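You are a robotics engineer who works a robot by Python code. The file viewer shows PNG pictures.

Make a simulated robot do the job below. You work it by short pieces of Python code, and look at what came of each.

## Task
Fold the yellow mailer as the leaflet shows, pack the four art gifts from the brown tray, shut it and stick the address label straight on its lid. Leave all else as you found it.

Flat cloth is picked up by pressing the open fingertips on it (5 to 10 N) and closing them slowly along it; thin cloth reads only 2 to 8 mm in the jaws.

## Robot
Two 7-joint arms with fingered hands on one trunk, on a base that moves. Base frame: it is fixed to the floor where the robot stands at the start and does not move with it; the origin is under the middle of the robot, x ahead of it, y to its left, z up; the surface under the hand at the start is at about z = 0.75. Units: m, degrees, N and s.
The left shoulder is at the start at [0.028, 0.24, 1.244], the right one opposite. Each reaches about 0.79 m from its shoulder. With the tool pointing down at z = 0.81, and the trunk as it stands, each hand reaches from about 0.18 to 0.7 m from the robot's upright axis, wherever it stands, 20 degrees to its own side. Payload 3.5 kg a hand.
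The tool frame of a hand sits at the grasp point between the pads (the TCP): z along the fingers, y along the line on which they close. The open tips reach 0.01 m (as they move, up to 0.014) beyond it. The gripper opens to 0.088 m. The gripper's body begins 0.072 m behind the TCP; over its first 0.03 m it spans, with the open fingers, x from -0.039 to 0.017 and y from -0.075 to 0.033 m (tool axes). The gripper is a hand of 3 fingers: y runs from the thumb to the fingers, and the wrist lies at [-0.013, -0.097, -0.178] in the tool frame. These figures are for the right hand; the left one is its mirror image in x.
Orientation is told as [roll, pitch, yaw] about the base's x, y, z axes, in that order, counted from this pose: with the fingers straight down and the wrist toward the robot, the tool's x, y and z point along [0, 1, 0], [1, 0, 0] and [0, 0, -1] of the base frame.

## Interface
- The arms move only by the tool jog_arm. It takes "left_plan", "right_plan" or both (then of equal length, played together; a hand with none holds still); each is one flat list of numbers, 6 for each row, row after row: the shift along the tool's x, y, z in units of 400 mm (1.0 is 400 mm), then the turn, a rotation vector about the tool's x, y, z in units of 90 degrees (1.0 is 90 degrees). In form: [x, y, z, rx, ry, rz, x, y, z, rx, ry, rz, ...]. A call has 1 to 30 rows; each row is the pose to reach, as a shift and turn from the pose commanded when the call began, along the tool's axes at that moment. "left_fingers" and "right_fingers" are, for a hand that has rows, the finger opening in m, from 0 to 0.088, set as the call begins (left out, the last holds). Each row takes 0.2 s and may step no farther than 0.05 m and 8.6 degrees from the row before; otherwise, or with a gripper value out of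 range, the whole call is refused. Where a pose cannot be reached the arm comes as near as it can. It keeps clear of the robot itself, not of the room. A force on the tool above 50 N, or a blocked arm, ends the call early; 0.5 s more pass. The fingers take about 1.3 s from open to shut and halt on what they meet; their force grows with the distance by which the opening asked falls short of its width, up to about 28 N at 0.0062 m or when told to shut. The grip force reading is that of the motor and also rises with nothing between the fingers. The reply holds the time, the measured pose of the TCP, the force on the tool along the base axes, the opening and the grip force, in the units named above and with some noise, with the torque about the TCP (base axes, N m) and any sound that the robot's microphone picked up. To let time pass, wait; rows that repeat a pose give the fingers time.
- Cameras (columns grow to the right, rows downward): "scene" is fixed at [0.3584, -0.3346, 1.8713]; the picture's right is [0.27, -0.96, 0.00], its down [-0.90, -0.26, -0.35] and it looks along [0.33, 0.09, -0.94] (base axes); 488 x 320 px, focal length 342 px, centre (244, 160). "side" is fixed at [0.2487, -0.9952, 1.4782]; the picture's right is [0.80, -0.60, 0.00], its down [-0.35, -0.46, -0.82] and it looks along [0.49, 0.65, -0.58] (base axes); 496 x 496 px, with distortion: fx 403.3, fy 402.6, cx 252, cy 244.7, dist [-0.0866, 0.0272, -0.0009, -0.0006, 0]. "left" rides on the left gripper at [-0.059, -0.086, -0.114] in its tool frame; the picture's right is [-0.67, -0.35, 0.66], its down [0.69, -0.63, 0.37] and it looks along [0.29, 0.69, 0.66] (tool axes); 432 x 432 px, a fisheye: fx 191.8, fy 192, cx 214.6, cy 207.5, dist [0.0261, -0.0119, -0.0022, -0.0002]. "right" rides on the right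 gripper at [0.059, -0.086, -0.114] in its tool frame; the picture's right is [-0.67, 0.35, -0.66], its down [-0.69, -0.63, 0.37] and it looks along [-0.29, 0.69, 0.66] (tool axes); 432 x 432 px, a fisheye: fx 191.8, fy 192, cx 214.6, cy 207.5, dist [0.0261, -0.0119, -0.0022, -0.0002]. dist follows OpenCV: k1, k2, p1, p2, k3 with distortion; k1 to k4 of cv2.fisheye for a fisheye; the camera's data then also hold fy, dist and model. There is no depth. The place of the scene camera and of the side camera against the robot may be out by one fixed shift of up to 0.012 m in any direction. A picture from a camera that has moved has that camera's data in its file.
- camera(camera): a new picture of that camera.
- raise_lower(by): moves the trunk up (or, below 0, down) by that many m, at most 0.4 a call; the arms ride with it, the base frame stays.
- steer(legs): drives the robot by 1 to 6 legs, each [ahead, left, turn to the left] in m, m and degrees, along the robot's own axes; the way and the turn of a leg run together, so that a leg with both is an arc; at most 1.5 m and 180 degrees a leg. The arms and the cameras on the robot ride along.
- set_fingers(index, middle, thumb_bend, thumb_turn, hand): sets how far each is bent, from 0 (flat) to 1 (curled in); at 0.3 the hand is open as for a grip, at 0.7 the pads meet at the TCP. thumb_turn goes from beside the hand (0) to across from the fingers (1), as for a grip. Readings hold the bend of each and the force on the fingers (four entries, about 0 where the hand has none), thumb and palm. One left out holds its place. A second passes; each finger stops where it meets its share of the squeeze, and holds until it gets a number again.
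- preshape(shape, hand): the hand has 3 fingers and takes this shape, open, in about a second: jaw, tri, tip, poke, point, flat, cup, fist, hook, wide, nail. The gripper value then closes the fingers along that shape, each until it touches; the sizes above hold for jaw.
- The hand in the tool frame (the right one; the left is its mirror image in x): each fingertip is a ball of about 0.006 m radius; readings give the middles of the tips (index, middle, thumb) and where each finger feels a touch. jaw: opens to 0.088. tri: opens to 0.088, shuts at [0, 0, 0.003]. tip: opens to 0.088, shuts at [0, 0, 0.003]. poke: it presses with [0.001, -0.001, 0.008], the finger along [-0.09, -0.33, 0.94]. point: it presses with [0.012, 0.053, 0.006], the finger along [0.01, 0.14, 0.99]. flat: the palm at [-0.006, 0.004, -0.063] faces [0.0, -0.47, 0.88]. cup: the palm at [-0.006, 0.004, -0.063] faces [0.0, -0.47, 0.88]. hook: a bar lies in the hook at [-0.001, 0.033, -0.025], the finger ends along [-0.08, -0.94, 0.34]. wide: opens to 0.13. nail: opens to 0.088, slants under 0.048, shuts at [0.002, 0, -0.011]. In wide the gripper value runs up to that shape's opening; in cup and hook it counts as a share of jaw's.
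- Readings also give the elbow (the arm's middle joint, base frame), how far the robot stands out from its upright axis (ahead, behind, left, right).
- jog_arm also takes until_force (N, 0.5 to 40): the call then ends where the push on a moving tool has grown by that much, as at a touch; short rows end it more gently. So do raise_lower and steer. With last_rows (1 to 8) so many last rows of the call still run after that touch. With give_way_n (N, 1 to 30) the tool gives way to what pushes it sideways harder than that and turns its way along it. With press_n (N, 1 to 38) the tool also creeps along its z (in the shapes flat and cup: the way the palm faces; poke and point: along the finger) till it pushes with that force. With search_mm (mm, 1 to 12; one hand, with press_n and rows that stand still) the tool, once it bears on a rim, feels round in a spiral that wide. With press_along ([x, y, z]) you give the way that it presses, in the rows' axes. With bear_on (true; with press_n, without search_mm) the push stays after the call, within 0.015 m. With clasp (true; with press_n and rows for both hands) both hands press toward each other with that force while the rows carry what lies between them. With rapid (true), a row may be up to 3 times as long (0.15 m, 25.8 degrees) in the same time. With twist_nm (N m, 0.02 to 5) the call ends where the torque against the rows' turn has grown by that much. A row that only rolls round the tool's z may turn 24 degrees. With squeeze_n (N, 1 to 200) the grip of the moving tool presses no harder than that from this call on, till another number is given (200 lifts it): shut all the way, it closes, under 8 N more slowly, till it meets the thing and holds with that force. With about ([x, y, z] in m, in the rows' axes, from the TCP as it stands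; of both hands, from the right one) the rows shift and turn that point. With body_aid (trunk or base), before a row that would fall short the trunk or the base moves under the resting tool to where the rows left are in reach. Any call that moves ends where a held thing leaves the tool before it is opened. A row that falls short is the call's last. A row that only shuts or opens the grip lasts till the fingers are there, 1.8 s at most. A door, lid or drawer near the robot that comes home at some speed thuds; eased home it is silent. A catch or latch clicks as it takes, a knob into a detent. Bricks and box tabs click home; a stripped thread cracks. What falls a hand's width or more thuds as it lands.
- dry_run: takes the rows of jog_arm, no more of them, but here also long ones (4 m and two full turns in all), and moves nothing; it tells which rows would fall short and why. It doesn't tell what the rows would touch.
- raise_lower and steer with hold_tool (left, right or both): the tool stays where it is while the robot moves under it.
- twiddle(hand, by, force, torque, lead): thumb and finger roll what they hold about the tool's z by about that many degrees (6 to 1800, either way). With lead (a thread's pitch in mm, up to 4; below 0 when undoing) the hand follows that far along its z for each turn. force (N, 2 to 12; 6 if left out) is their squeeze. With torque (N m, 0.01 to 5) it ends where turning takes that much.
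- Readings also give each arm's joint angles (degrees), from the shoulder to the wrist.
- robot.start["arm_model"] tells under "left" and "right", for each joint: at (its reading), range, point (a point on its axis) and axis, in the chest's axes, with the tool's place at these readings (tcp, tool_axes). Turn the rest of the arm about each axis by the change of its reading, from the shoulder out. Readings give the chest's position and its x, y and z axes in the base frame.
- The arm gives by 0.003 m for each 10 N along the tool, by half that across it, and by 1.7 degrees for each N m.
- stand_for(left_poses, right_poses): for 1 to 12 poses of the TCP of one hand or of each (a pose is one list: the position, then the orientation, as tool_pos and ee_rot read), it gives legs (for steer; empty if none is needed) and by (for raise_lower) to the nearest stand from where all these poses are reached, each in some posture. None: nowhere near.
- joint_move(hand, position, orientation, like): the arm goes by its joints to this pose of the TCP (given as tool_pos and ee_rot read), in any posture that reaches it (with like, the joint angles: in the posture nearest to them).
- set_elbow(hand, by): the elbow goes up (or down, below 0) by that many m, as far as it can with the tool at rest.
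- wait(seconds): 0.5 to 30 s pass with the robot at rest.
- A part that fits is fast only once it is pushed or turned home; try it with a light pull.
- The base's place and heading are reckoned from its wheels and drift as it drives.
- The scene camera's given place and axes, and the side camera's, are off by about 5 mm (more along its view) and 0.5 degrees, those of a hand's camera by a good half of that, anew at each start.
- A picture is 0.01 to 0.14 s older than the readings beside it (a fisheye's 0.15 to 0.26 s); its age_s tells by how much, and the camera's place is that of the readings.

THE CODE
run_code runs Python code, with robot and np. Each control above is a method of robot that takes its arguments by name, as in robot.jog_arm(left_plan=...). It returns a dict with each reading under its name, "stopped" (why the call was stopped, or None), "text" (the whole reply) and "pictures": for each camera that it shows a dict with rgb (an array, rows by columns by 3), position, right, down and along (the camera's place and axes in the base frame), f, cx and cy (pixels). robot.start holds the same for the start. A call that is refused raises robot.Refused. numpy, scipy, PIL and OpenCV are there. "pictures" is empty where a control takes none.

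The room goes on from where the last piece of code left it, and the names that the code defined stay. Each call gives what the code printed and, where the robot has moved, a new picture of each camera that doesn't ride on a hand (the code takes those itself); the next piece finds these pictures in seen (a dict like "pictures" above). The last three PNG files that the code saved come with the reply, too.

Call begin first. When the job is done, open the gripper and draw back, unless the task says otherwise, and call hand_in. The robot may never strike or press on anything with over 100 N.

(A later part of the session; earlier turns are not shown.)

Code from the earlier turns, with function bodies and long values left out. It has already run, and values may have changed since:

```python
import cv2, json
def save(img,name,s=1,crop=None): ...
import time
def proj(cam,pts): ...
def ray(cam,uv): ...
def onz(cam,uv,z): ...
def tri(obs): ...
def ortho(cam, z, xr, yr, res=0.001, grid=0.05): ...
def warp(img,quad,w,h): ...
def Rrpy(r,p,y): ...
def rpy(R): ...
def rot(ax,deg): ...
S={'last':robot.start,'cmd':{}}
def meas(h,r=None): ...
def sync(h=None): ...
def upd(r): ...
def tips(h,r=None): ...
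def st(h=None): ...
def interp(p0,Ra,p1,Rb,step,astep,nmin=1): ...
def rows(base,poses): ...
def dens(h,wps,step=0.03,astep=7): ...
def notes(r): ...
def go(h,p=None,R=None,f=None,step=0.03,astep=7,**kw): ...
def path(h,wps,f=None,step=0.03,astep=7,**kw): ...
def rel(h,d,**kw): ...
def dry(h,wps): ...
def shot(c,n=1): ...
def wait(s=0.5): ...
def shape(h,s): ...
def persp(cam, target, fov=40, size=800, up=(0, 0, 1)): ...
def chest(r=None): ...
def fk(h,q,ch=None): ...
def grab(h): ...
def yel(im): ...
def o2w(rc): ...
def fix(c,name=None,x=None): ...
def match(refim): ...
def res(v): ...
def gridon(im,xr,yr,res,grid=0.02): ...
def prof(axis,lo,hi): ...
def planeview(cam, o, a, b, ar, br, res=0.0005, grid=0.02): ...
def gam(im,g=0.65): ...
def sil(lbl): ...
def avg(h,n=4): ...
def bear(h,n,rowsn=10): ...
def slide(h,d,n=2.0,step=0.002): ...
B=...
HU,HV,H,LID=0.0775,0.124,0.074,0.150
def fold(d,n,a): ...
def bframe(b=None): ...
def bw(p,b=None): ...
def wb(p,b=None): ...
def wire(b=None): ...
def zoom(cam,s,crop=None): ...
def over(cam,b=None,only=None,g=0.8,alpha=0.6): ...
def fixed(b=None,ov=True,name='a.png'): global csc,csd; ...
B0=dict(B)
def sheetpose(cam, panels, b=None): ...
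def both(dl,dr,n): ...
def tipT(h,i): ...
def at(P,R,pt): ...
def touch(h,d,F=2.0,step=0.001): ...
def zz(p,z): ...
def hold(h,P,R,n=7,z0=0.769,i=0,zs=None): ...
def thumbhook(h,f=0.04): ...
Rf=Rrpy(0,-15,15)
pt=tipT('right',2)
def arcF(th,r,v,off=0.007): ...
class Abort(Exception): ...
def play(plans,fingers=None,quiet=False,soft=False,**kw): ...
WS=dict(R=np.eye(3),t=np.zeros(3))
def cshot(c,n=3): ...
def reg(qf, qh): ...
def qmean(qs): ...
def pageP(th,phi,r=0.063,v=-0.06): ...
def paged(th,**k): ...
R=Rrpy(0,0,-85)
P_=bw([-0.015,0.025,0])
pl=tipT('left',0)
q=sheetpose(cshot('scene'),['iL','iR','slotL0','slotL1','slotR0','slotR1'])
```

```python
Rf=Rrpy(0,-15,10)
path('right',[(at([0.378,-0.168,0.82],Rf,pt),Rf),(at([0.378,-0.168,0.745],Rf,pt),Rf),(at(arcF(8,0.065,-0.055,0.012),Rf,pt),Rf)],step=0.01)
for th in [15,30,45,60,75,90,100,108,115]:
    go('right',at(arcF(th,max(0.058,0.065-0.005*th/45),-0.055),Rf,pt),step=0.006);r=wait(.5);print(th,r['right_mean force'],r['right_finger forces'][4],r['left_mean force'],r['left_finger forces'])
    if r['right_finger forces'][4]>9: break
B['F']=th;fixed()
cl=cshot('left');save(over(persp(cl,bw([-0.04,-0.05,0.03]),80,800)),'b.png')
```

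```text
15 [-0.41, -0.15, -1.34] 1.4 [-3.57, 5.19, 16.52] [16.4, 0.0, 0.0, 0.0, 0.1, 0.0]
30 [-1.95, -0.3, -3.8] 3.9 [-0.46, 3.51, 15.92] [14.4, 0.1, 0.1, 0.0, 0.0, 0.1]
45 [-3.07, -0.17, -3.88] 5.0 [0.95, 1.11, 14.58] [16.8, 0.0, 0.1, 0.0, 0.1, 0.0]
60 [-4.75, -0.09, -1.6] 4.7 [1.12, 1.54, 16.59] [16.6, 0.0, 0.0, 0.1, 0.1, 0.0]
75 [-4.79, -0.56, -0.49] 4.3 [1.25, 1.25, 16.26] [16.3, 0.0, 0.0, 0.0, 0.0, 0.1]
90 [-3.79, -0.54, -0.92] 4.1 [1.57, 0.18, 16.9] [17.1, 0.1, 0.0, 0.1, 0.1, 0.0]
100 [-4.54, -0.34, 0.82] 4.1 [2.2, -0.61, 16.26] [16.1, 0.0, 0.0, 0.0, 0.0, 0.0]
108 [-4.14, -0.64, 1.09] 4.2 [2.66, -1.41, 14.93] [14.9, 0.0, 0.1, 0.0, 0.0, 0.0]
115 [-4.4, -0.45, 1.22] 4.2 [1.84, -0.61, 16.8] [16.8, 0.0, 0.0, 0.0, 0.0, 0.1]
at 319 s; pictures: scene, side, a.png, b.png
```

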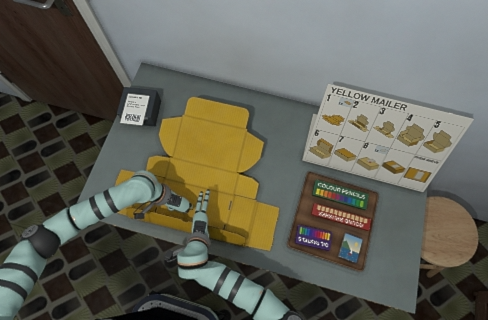

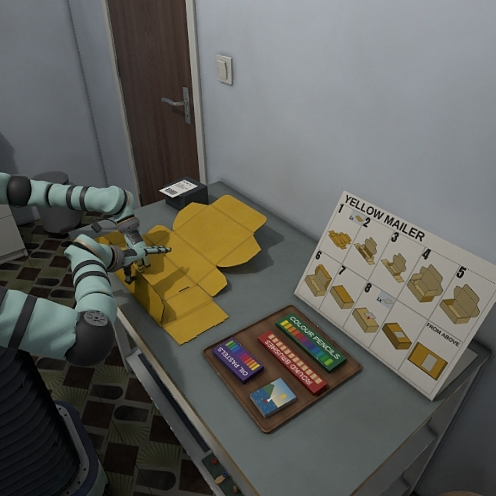

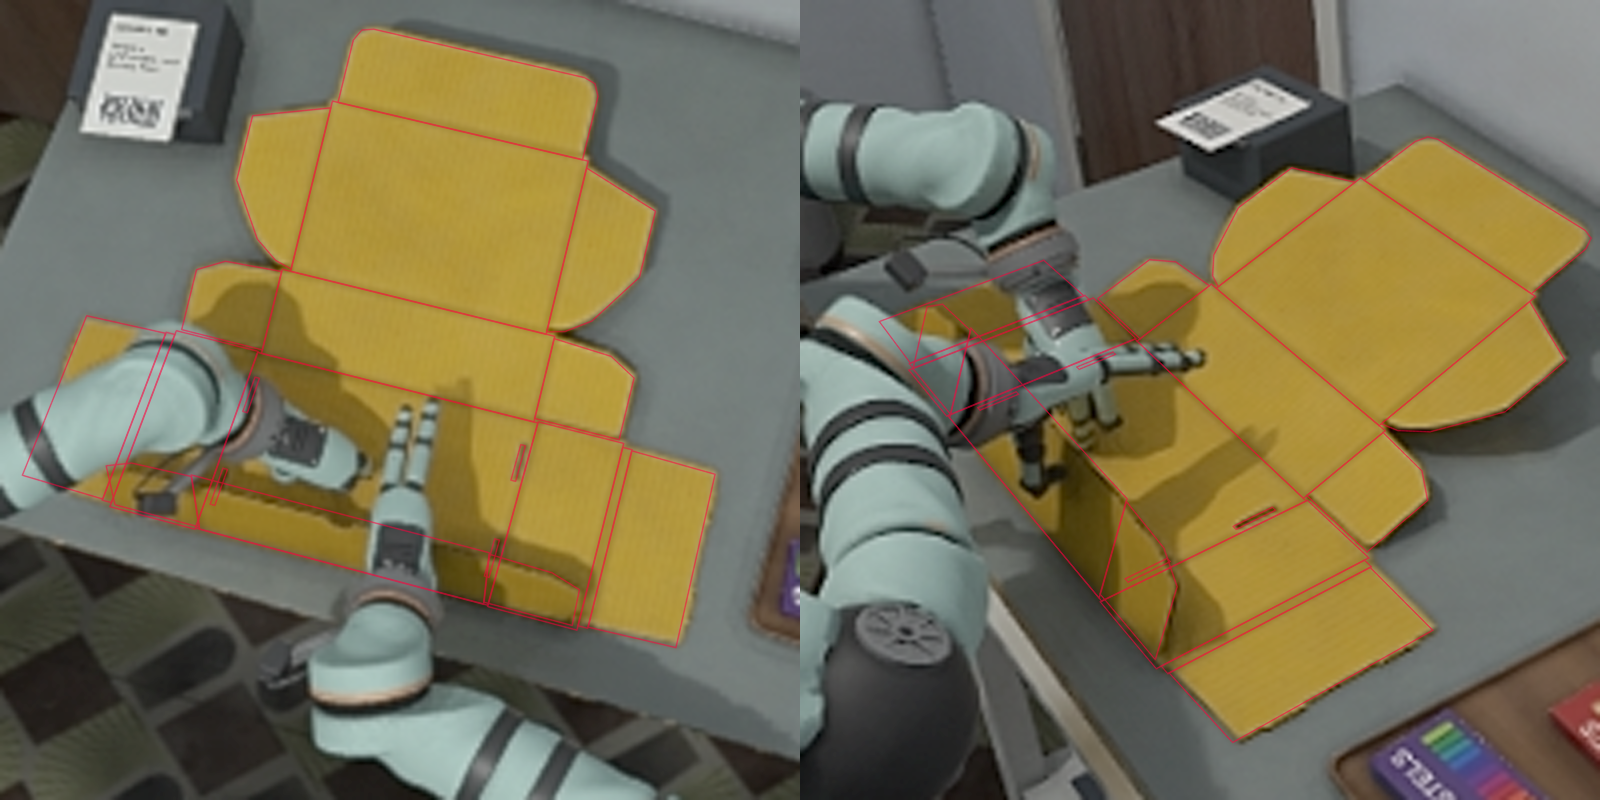

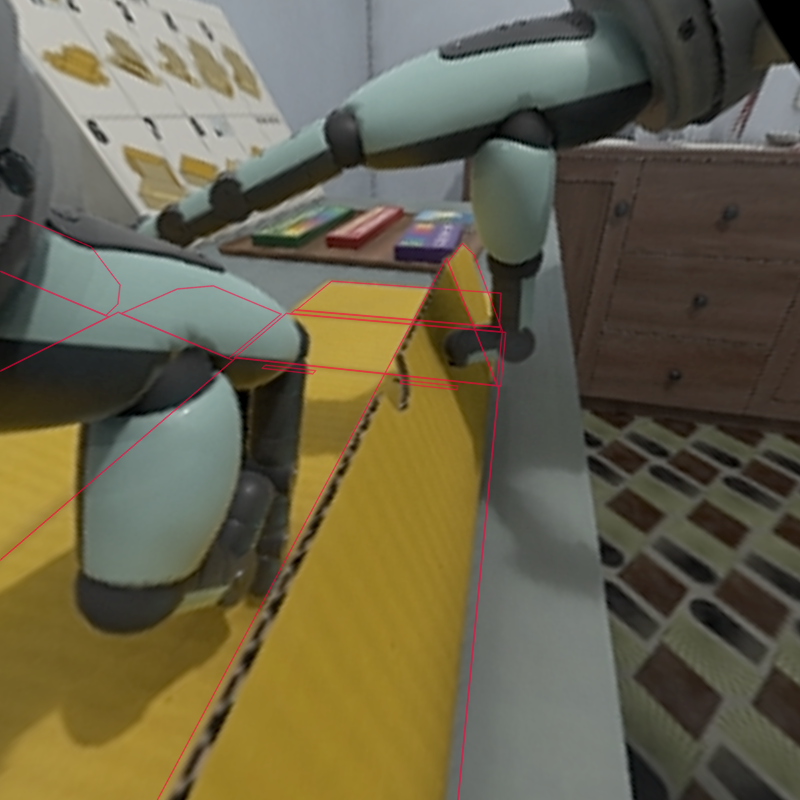

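```python
from scipy.ndimage import map_coordinates as mc
def gradim(cam,sg=0.7):
    f=cam['rgb'].astype(np.float32);L=np.log(f+15);L=cv2.GaussianBlur(L,(0,0),sg)
    return [(cv2.Sobel(L[...,k],cv2.CV_32F,1,0)/8,cv2.Sobel(L[...,k],cv2.CV_32F,0,1)/8) for k in(0,2)]
def escore(cam,G,b,panels):
    W=wire(b);s=0;n=0
    for k in panels:
        pl=W[k]
        for i in range(len(pl)):
            a,c=pl[i],pl[(i+1)%len(pl)];m=max(3,int(np.linalg.norm(a-c)/0.004))
            q=proj(cam,np.linspace(a,c,m))
            if (q<-900).any(): n+=m;continue
            t=np.gradient(q,axis=0);t/=np.linalg.norm(t,axis=1)[:,None]+1e-9
            e=0
            for gx,gy in G: e=e+np.abs(-t[:,1]*mc(gx,[q[:,1],q[:,0]],order=1)+t[:,0]*mc(gy,[q[:,1],q[:,0]],order=1))
            s+=np.sqrt(np.minimum(e,0.4)).sum();n+=m
    return s/n
def scan(par,lo,hi,panels,cams,step=1,setb=True):
    Gs=[gradim(c) for c in cams];vals=np.arange(lo,hi+1e-9,step)
    sc=np.array([[escore(c,G,dict(B,**{par:v}),panels) for v in vals] for c,G in zip(cams,Gs)])
    best=float(vals[sc.sum(0).argmax()]);print(par,'best',round(best,4),'per cam',[round(float(vals[s.argmax()]),4) for s in sc])
    if setb: B[par]=best
    return best
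go('right',at(arcF(121,0.058,-0.055),Rf,pt),step=0.004);r=wait(1);print(r['right_finger forces'][4],r['left_finger forces'])
for th in [110,100,90,80,70]:
    go('right',at(arcF(th,0.058,-0.055),Rf,pt),step=0.006);r=wait(.5);print(th,r['right_finger forces'][4])
cams=[cshot(c) for c in['scene','side','left']]
scan('F',60,110,['F','eFL','eFR'],cams);wait(10);cams=[cshot(c) for c in['scene','side','left']];scan('F',60,110,['F','eFL','eFR'],cams)
fixed();save(over(persp(cams[2],bw([-0.04,-0.05,0.03]),80,800)),'b.png')
```

```text
3.5 [16.6, 0.0, 0.1, 0.0, 0.0, 0.0]
110 2.2
100 1.3
90 0.5
80 0.1
70 0.1
F best 85.0 per cam [84.0, 72.0, 86.0]
F best 85.0 per cam [84.0, 72.0, 86.0]
at 337 s; pictures: scene, side, a.png, b.png
```

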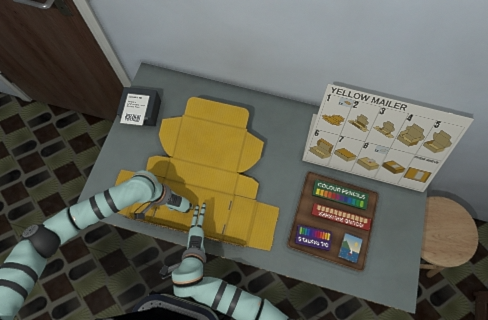

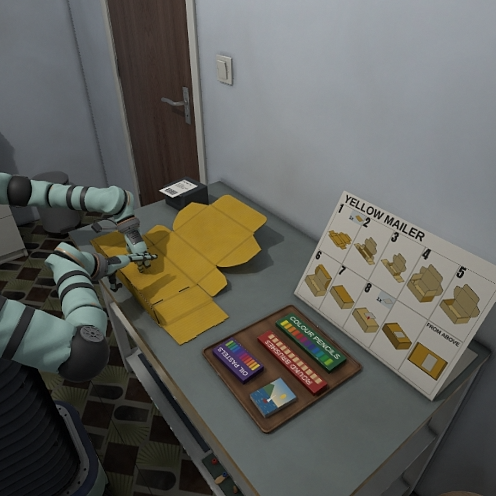

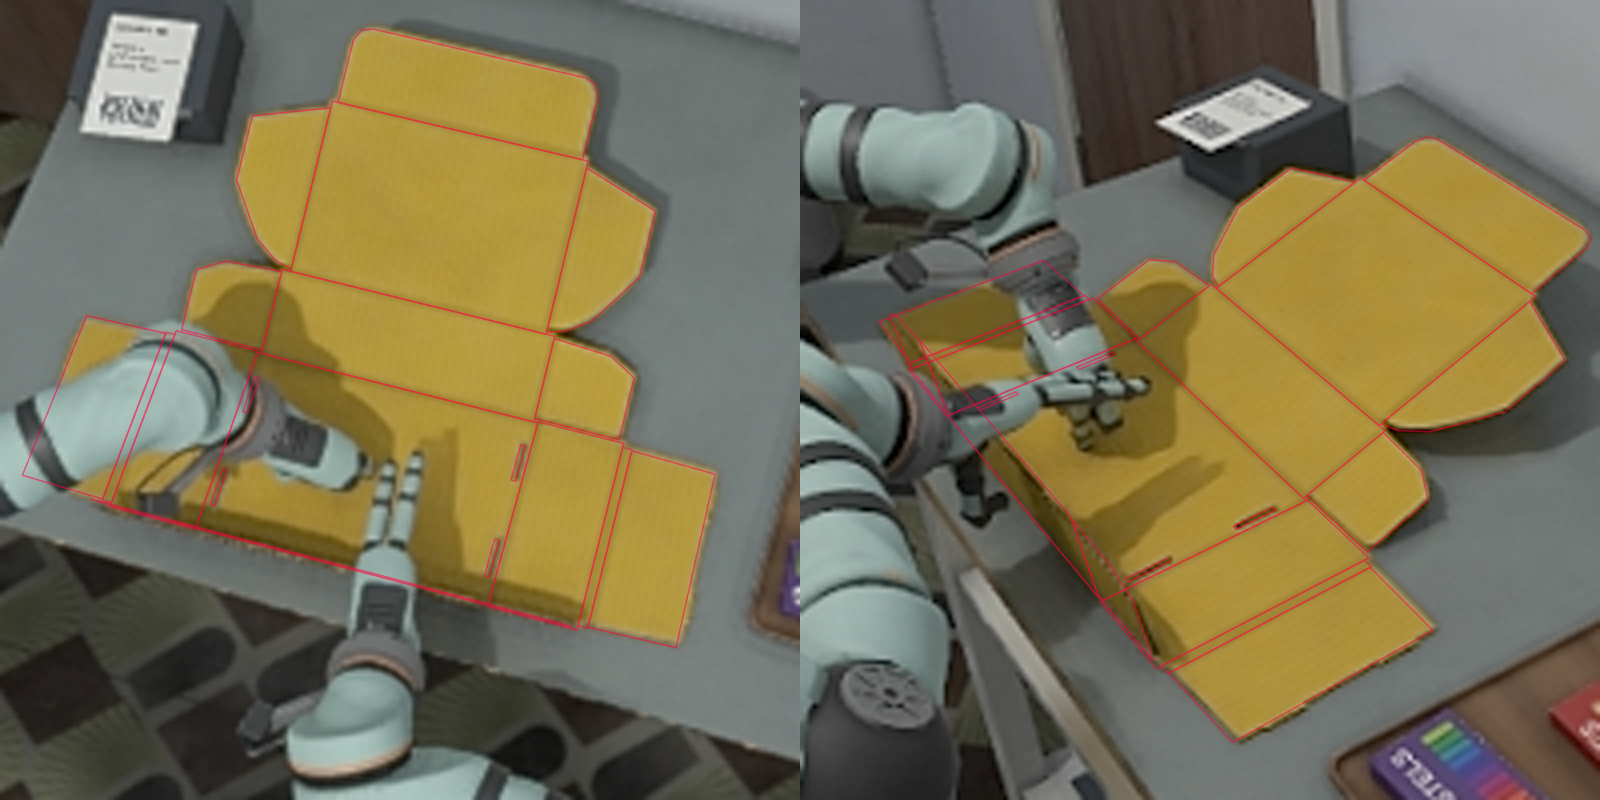

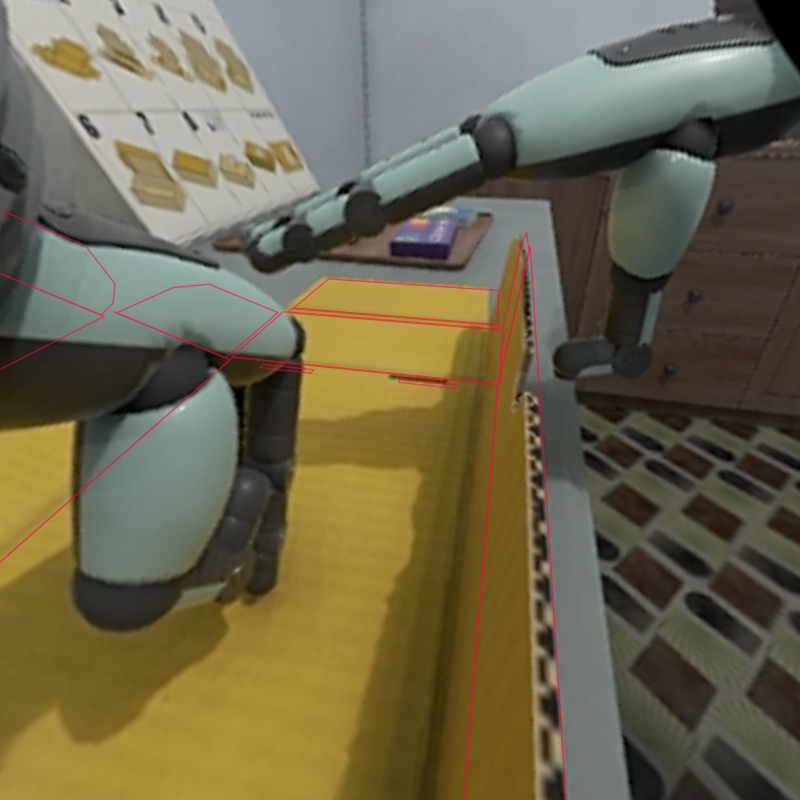

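```python
path('right',[(at(arcF(th,0.058,-0.055),Rf,pt),Rf) for th in [85,100,112,121]],step=0.006)
go('right',at(arcF(127,0.058,-0.055),Rf,pt),step=0.003);r=wait(1);print(r['right_finger forces'][4],r['left_finger forces'])
path('right',[(at(arcF(th,0.058,-0.055),Rf,pt),Rf) for th in [115,100,85,72]],step=0.006);wait(.5)
cams=[cshot(c) for c in['scene','side','left']]
scan('F',75,110,['F','eFL','eFR'],cams)
fixed();save(over(persp(cams[2],bw([-0.04,-0.05,0.03]),80,800)),'b.png')
```

```text
4.1 [16.5, 0.1, 0.1, 0.0, 0.1, 0.1]
F best 95.0 per cam [84.0, 75.0, 96.0]
at 346 s; pictures: scene, side, a.png, b.png
```

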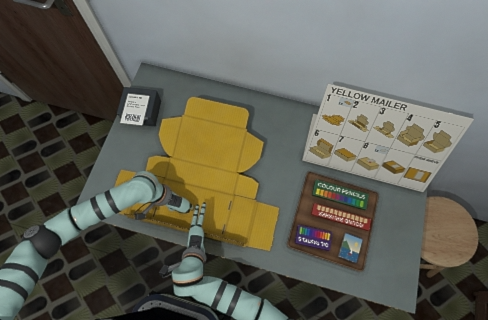

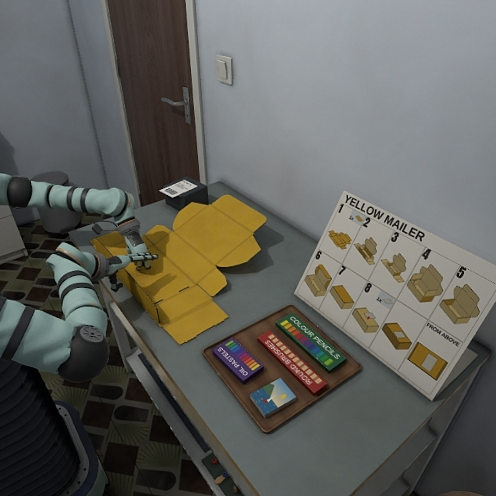

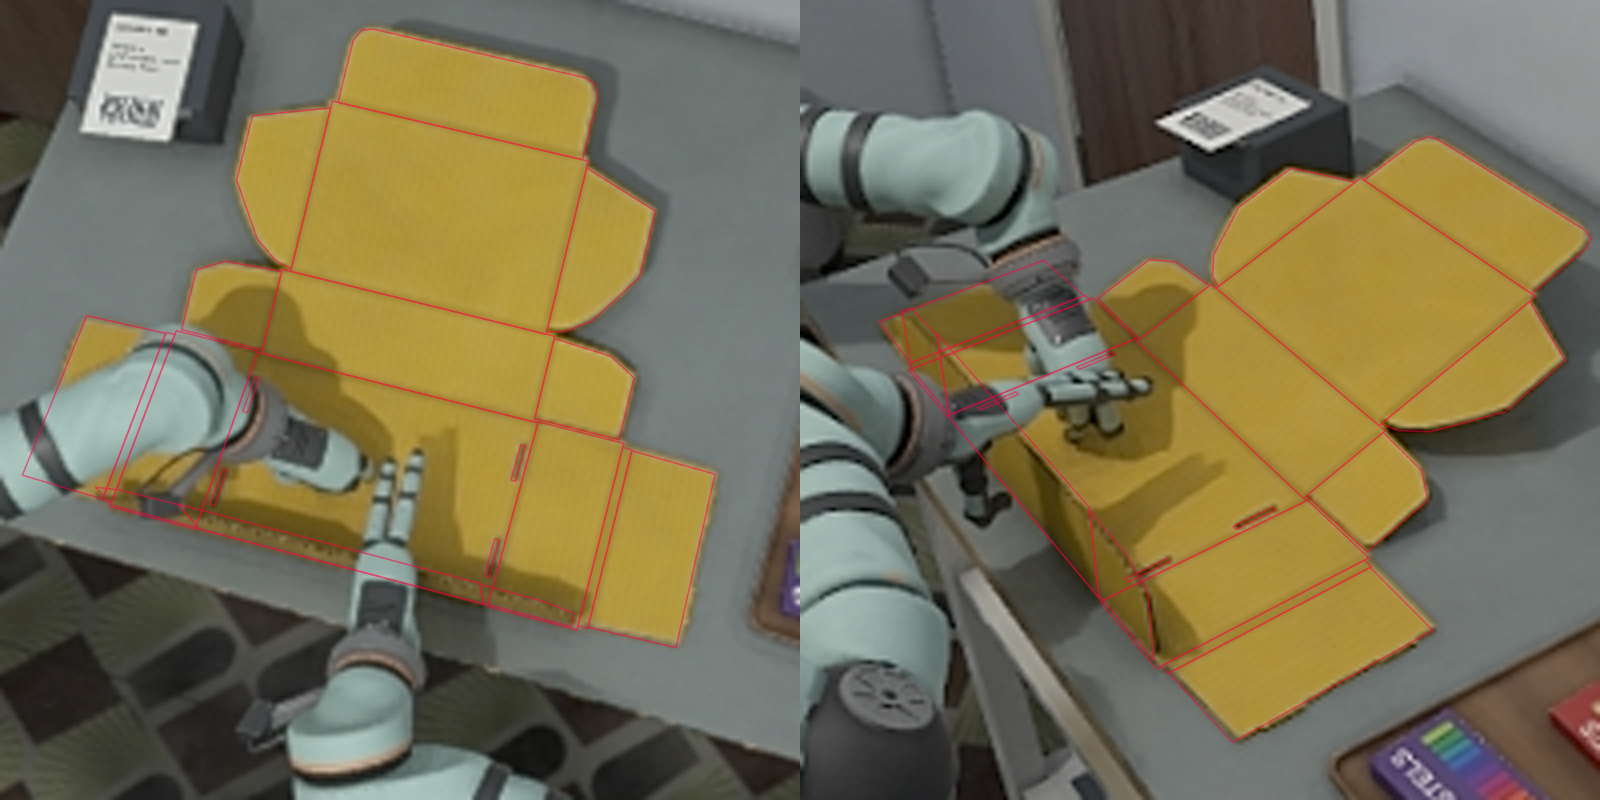

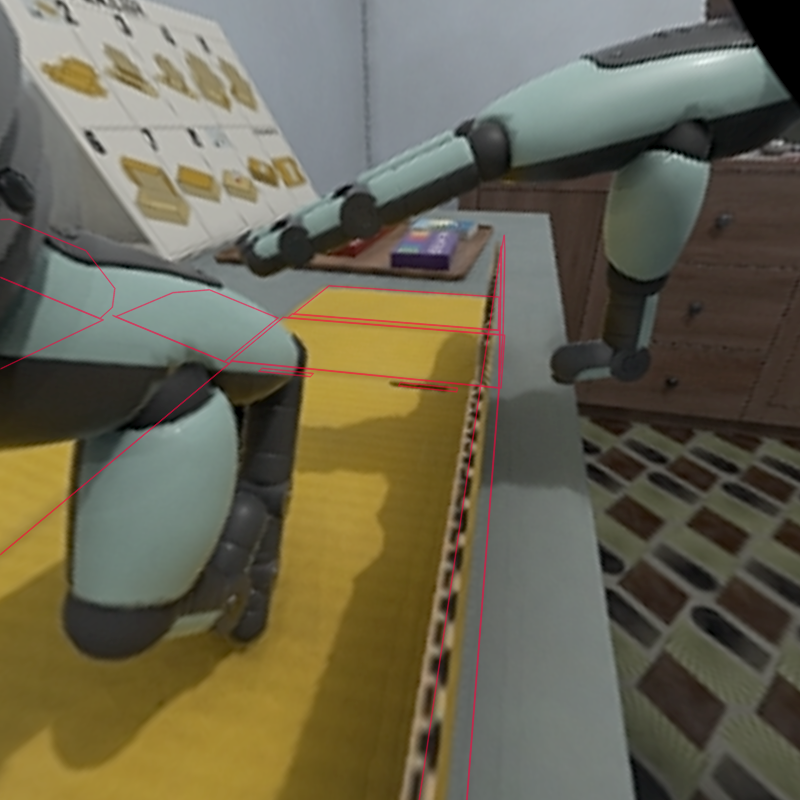

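```python
B['F']=93
print(S['last']['left_fingertips'],S['last']['left_bend']);st()
sync('left')
play({'right':dens('right',[(S['cmd']['right'][0]+[-0.01,-0.02,0.07],None),([0.44,-0.27,0.93],Rrpy(0,-10,15))])})
rel('left',[0,0,0.01],step=0.002);rel('left',[0,0,0.06],step=0.008);wait(.5)
fixed(name='b.png')
```

```text
[[-0.0037, -0.0119, -0.004], [0.0078, -0.0026, -0.0413], [-0.0051, -0.003, -0.0337]] [0.77, 0.93, 1.0, 1.0]
L p [0.5393, -0.0846, 0.7557] rot [-0.4, 0.2, -84.9] F [-3.8, -1.8, 12.7] w 0.0 ff [12.4, 0.1, 0.0, 0.1, 0.1, 0.1] q [59, 25, -50, 68, 99, -71, -28]
R p [0.4801, -0.1615, 0.7983] rot [-0.1, -14.9, 10.0] F [-0.2, -0.6, -1.0] w 0.0938 ff [0.0, 0.1, 0.0, 0.0, 0.0, 0.0] q [51, 39, -67, 117, 29, -92, 105]
at 353 s; pictures: scene, side, b.png
```

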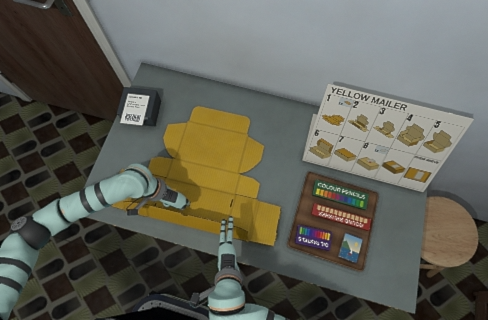

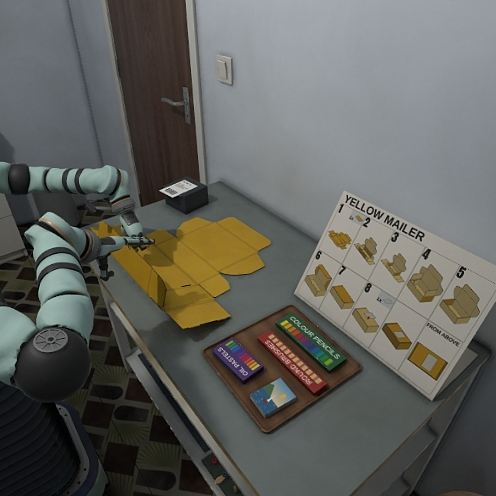

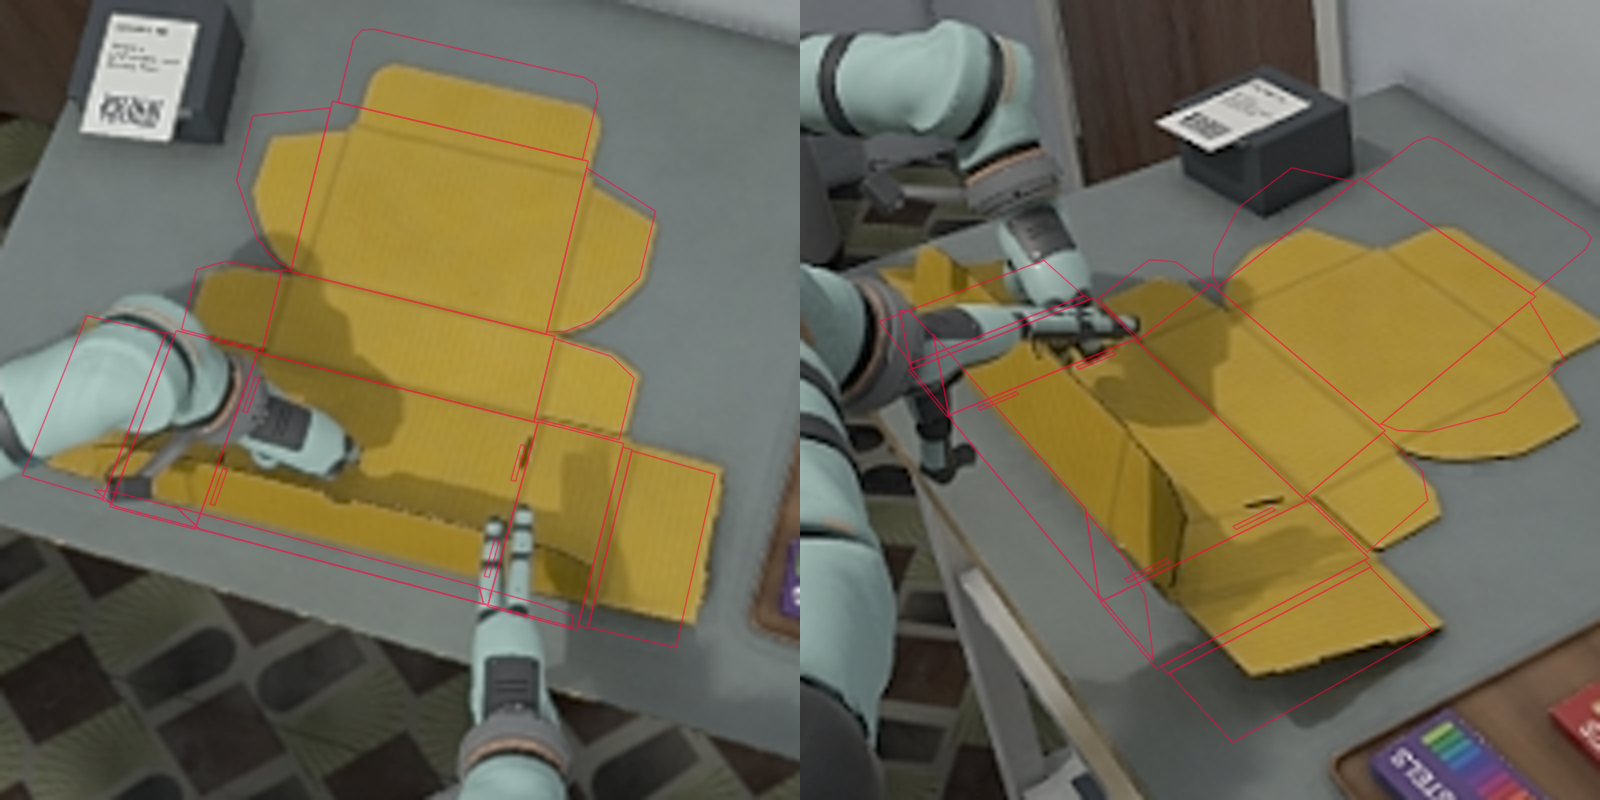

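```python
rel('left',[0,0,0.07]);go('left',[0.52,0.05,0.92],Rrpy(0,0,-40))
r=upd(robot.steer(legs=[[0.085,0,0]]));notes(r);wait(1);sync();print(r['robot x, y, heading'],r['stands out'],r['chest position']);st()
go('right',[0.56,-0.25,0.92],Rrpy(0,0,20));go('left',[0.60,0.04,0.92],Rrpy(0,0,-25));wait(1)
lidp=['lid','wL','wR','tuck','eBL','eBR']
Bf=dict(B0,x=B['x'],y=B['y'],yaw=B['yaw'])
qs={c:sheetpose(cshot(c),lidp,Bf) for c in ['scene','side','left','right']};print(qs)
def lidpt(q): return bw([0.2,0,0],dict(Bf,**q))[:2]
print({c:np.round(lidpt(q),4) for c,q in qs.items()})
```

```text
[0.09, -0.1038, -0.0] [0.551, 0.261, 0.527, 0.552] [0.1096, -0.1032, 1.1344]
L p [0.6032, 0.0526, 0.9175] rot [0.4, -0.2, -40.1] F [0.3, -0.1, -0.4] w 0.0 ff [0.0, 0.0, 0.0, 0.0, 0.0, 0.0] q [58, 62, -45, 114, 86, -74, 42]
R p [0.5235, -0.2701, 0.9292] rot [0.0, -9.8, 15.0] F [-0.3, -0.5, -0.5] w 0.0938 ff [0.0, 0.1, 0.0, 0.0, 0.0, 0.0] q [53, 71, -50, 142, 60, -88, 96]
{'scene': {'x': np.float64(0.557), 'y': np.float64(-0.1131), 'yaw': np.float64(2.9)}, 'side': {'x': np.float64(0.5576), 'y': np.float64(-0.1122), 'yaw': np.float64(2.42)}, 'left': {'x': np.float64(0.5606), 'y': np.float64(-0.1141), 'yaw': np.float64(2.7)}, 'right': {'x': np.float64(0.5589), 'y': np.float64(-0.1115), 'yaw': np.float64(2.38)}}
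{'scene': array([ 0.7567, -0.103 ]), 'side': array([ 0.7574, -0.1038]), 'left': array([ 0.7604, -0.1047]), 'right': array([ 0.7587, -0.1032])}
at 362 s; pictures: scene, side
```

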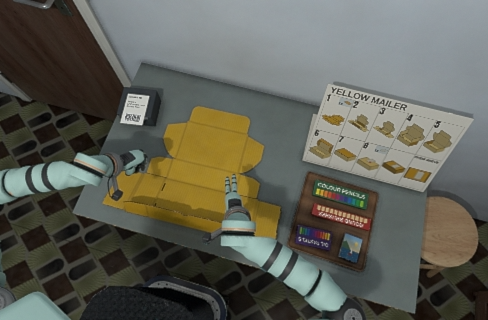

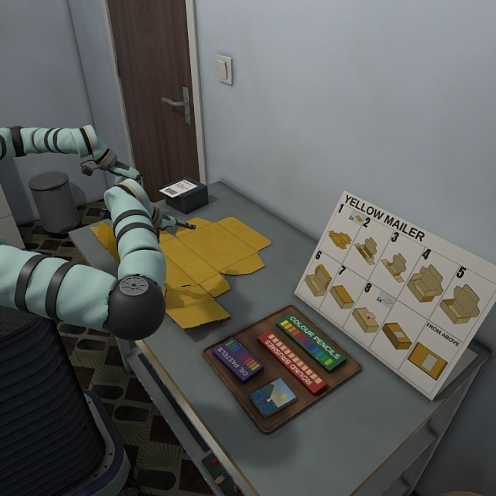

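```python
WS['t']=WS['t']+np.array([0.0025,-0.0005,0]);B.update(x=0.5597,y=-0.1128,yaw=2.55)
shape('right','poke');shape('left','poke');wait(1)
R=Rrpy(0,0,-70);P_=bw([0.03,0.085,0]);pl=tipT('left',0);print(pl,tipT('right',0))
path('left',[(at(zz(P_,0.90),R,pl),R),(at(zz(P_,0.785),R,pl),R)],step=0.015)
go('left',at(zz(P_,0.768),R,pl),step=0.003);touch('left',[0,0,-0.014]);bear('left',5);wait(.5)
q=sheetpose(cshot('scene'),['iL','iR','slotL0','slotL1','slotR0','slotR1']);print(q);B.update(q)
fixed()
```

```text
[-0.0025  0.0003  0.002 ] [0.0021 0.0005 0.0038]
  >> stopped in row 13 (left hand): touch
{'x': np.float64(0.5427), 'y': np.float64(-0.1109), 'yaw': np.float64(14.4)}
at 377 s; pictures: scene, side, a.png
```

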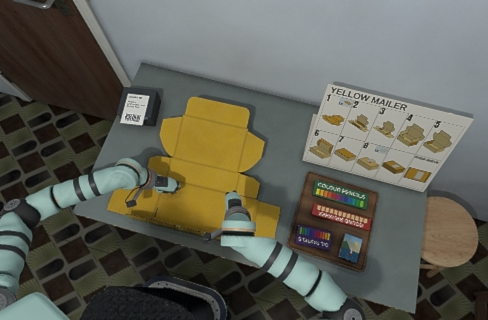

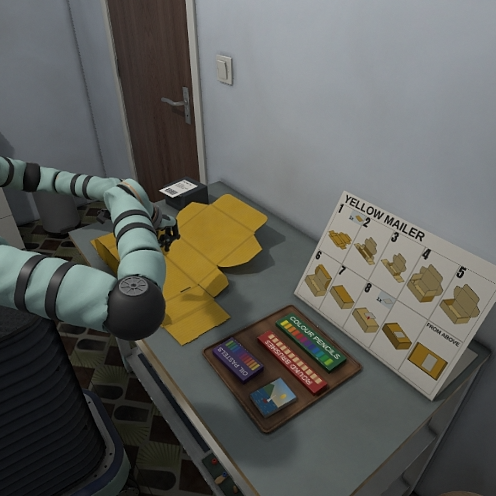

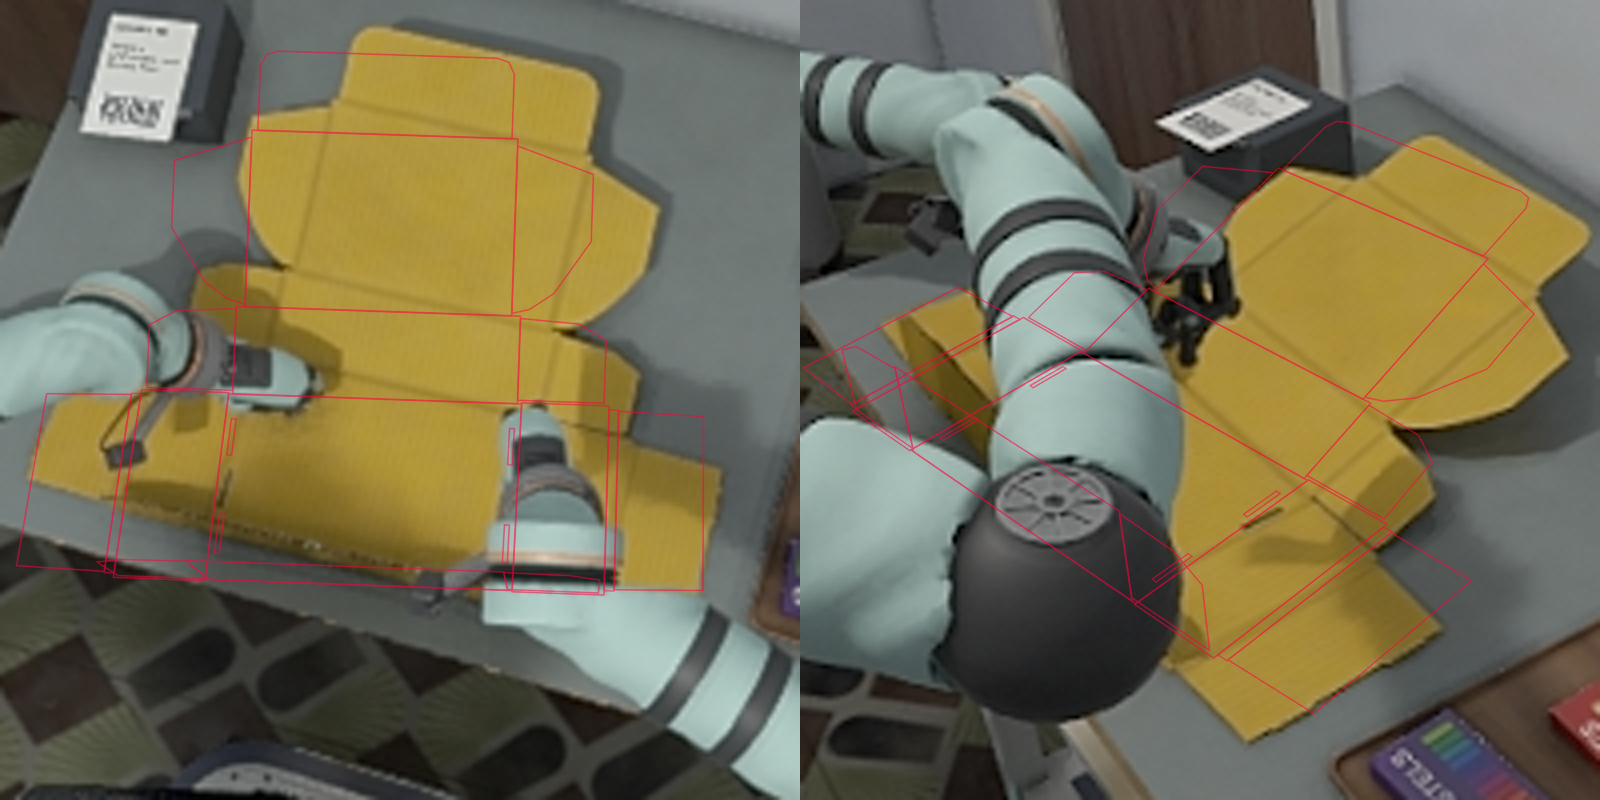

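```python
from scipy.optimize import minimize
B.update(x=0.5597,y=-0.1128,yaw=2.55)
def fit(pars,panels,cams,setb=True,sgs=(1.6,0.8)):
    b=dict(B);sc_={'x':.002,'y':.002,'z':.002,'yaw':.7}
    s=np.array([sc_.get(p,2.) for p in pars]);x=np.array([b[p] for p in pars],float)/s;x0=x.copy()
    for sg in sgs:
        Gs=[gradim(c,sg) for c in cams]
        f=lambda x:-sum(escore(c,G,dict(b,**dict(zip(pars,x*s))),panels) for c,G in zip(cams,Gs))+1e-4*np.sum((x-x0)**2)
        x=minimize(f,x,method='Nelder-Mead',options=dict(initial_simplex=np.vstack([x,x+np.eye(len(x))*(1 if sg>1 else .5)]),xatol=.05,fatol=1e-4,maxfev=250)).x
    o={p:round(float(v),4 if p in'xyz' else 1) for p,v in zip(pars,x*s)};print('fit',o)
    if setb: B.update(o)
    return o
Rh=Rrpy(0,-12,12);pr=tipT('right',0);P_=bw([-0.012,-0.012,0])
path('right',[(at(zz(P_,0.90),Rh,pr),Rh),(at(zz(P_,0.768),Rh,pr),Rh)],step=0.015);touch('right',[0,0,-0.014]);bear('right',12,14);avg('right',1)
rel('left',[0,0,0.12],step=0.02);go('left',[0.60,0.13,0.93],Rrpy(0,0,-20));wait(.5)
cams=[cshot(c) for c in['scene','side','left','right']]
t0=time.time();fit(['x','y','yaw','Bk'],['iL','iR','sL','sR','lid','wL','wR','tuck','eBL','eBR','Bk'],cams[:3]);print(time.time()-t0)
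fixed();save(over(zoom(cams[2],2)),'b.png')
```

```text
>> stopped in row 14 (right hand): touch
right avg p [ 0.5481 -0.1274  0.7601] F [ 4.64  1.1  11.28] cmd [ 0.5474 -0.127   0.7573] ff [9.7, 0.0, 0.0, 0.1, 0.1, 0.1] tips [[0.5423, -0.1262, 0.7591], [0.5385, -0.1383, 0.7975], [0.5371, -0.1249, 0.793]]
fit {'x': 0.5609, 'y': -0.1101, 'yaw': 3.0, 'Bk': 20.2}
22.737074375152588
at 393 s; pictures: scene, side, a.png, b.png
```

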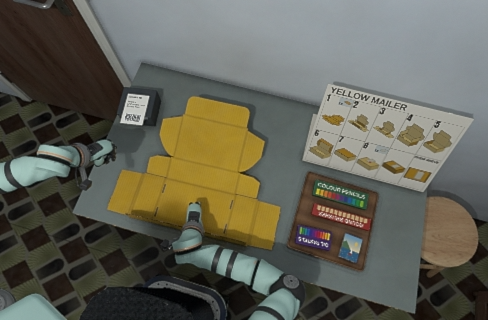

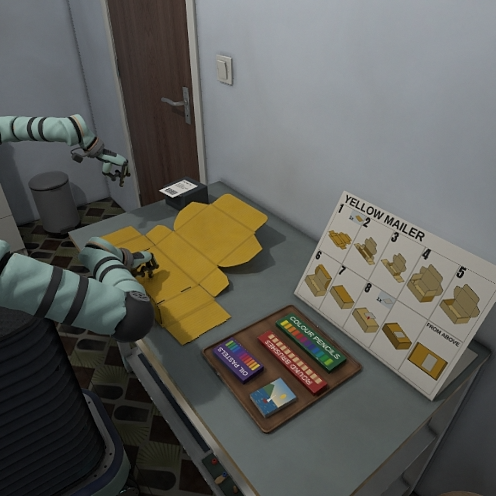

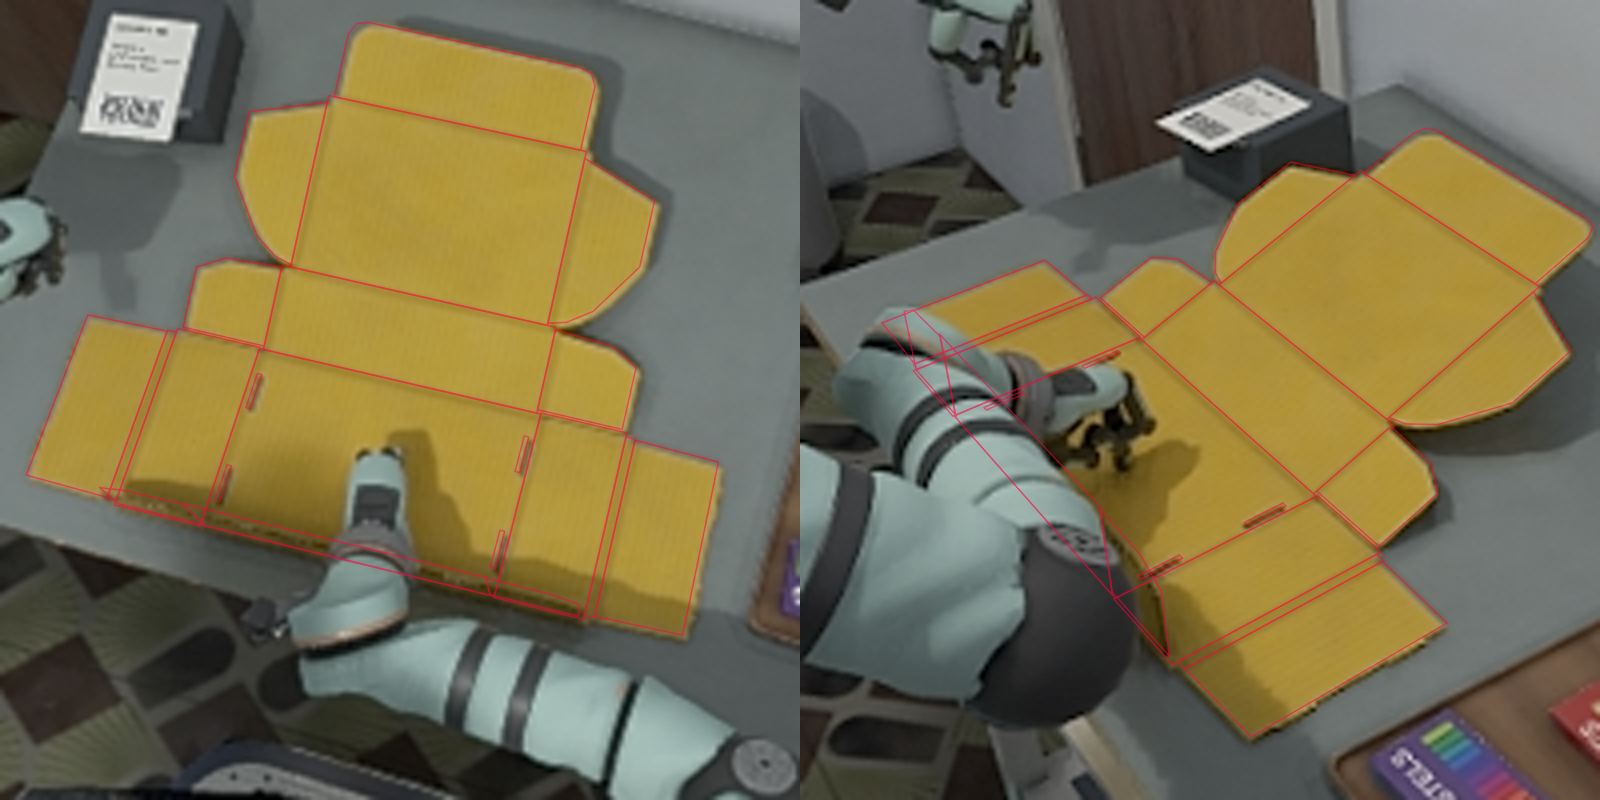

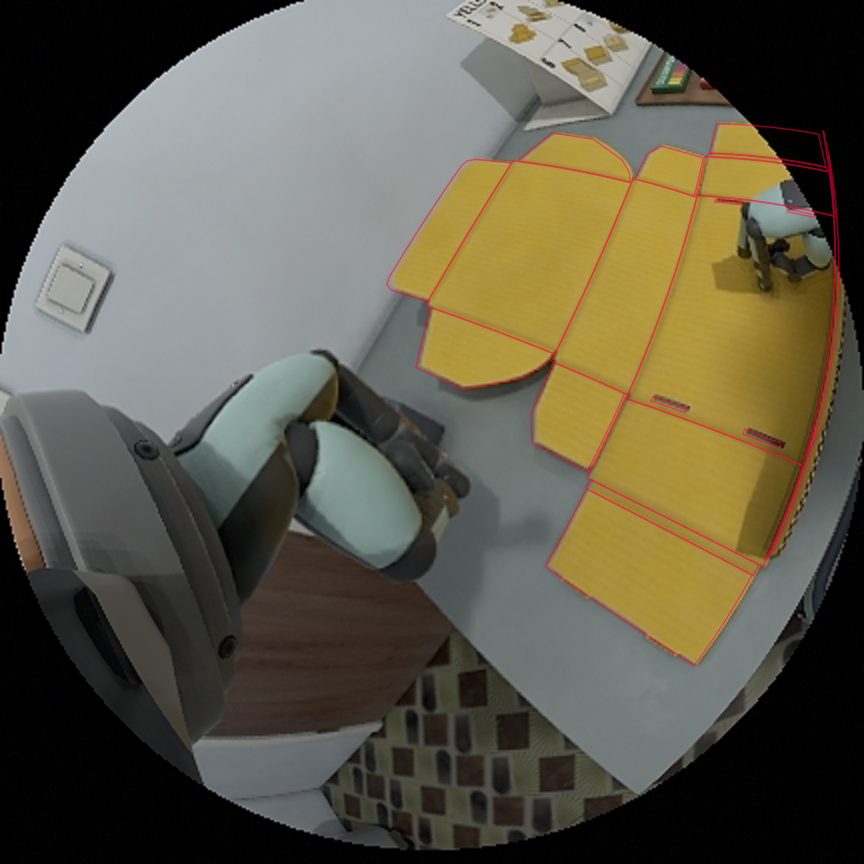

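```python
B.update(x=0.5598,y=-0.1110,yaw=2.8,Bk=19.5)
shape('left','jaw');go('left',f=0.088);wait(1);ps=np.array([0.002,0.05,0.003])
def Rsc(th,yw=12): return rot('z',B['yaw']+yw)@Rrpy(-90,90-th,0)
def arcB(th,r,v,off=0.008):
    d,n=fold(np.array([1.,0,0]),np.array([0,0,1.]),th);return bw(np.array([HU,v,0])+d*r-n*off)
plan=[(at(arcB(19.5,0.125,0.215,0.017)+[0,0,0.09],Rsc(20),ps),Rsc(20)),(at(arcB(19.5,0.125,0.215,0.017),Rsc(20),ps),Rsc(20)),(at(arcB(19.5,0.125,0.125,0.017),Rsc(20),ps),Rsc(20))]
arc=[(at(arcB(th,r_,v_),Rsc(min(th,70)),ps),Rsc(min(th,70))) for th,r_,v_ in [(25,.125,.125),(40,.115,.118),(55,.105,.11),(70,.1,.105),(90,.098,.105),(110,.098,.105),(126,.098,.105)]]
dry('left',plan+arc)
for p,R in plan+arc: print(np.round(p,3),np.round(rpy(R)),'wrist',np.round(p+R@[0.013,-.097,-.178],3),'cam',np.round(p+R@[-.059,-.086,-.114],3))
```

```text
every row is in reach
left fingertips at the last pose, as now bent (base frame): [[0.581, -0.003, 0.842], [0.577, -0.006, 0.827], [0.489, -0.026, 0.871]]
[0.735 0.113 0.915] [-90.  70.  15.] wrist [0.645 0.273 1.002] cam [0.731 0.229 1.016]
[0.735 0.113 0.825] [-90.  70.  15.] wrist [0.645 0.273 0.912] cam [0.731 0.229 0.926]
[0.739 0.023 0.825] [-90.  70.  15.] wrist [0.65  0.183 0.912] cam [0.735 0.14  0.926]
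[0.728 0.021 0.843] [-90.  65.  15.] wrist [0.632 0.18  0.926] cam [0.716 0.136 0.946]
[0.694 0.01  0.859] [-90.  50.  15.] wrist [0.579 0.164 0.925] cam [0.655 0.118 0.963]
[ 0.659 -0.001  0.863] [-90.  35.  15.] wrist [0.53  0.149 0.908] cam [0.595 0.1   0.961]
[ 0.628 -0.009  0.862] [-90.  20.  15.] wrist [0.49  0.138 0.883] cam [0.54  0.086 0.947]
[ 0.595 -0.011  0.868] [-90.  20.  15.] wrist [0.457 0.137 0.889] cam [0.507 0.084 0.953]
[ 0.561 -0.013  0.865] [-90.  20.  15.] wrist [0.423 0.135 0.886] cam [0.473 0.082 0.95 ]
[ 0.535 -0.014  0.854] [-90.  20.  15.] wrist [0.398 0.134 0.875] cam [0.448 0.081 0.939]
at 396 s; pictures: scene, side
```

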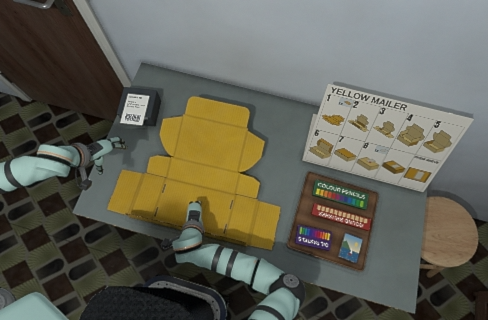

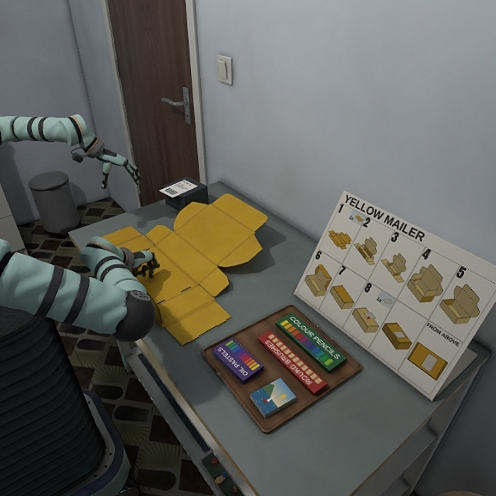

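```python
R=Rsc(20)
go('left',at(arcB(19.5,0.125,0.215,0.015)+[0,0,0.10],R,ps),R,step=0.02,astep=6);st('left')
go('left',at(arcB(19.5,0.125,0.215,0.015),R,ps),step=0.008,until_force=3);wait(.5);st();print(tips('left'),S['last']['left_elbow'])
fixed();cl=cshot('left');save(over(zoom(cl,2)),'b.png')
```

```text
L p [0.7317, 0.1134, 0.9271] rot [-90.6, 69.5, 14.3] F [0.4, 0.5, 0.8] w 0.081 ff [0.0, 0.1, 0.0, 0.0, 0.0, 0.1] q [54, 57, -42, 71, 131, -58, 111]
L p [0.7324, 0.1112, 0.8278] rot [-90.4, 69.5, 14.6] F [-0.8, -0.5, 0.3] w 0.081 ff [0.0, 0.0, 0.0, 0.0, 0.0, 0.1] q [50, 46, -39, 57, 131, -58, 96]
R p [0.5459, -0.1267, 0.7601] rot [0.1, -12.0, 11.9] F [0.6, 0.0, 12.7] w 0.0 ff [13.0, 0.0, 0.0, 0.1, 0.0, 0.0] q [55, 34, -77, 111, 28, -90, 111]
[[0.75341944 0.11515832 0.78389231]
 [0.74147595 0.10946409 0.77786   ]
 [0.71553883 0.1055651  0.87412179]] [0.361, 0.3025, 0.984]
at 409 s; pictures: scene, side, a.png, b.png
```

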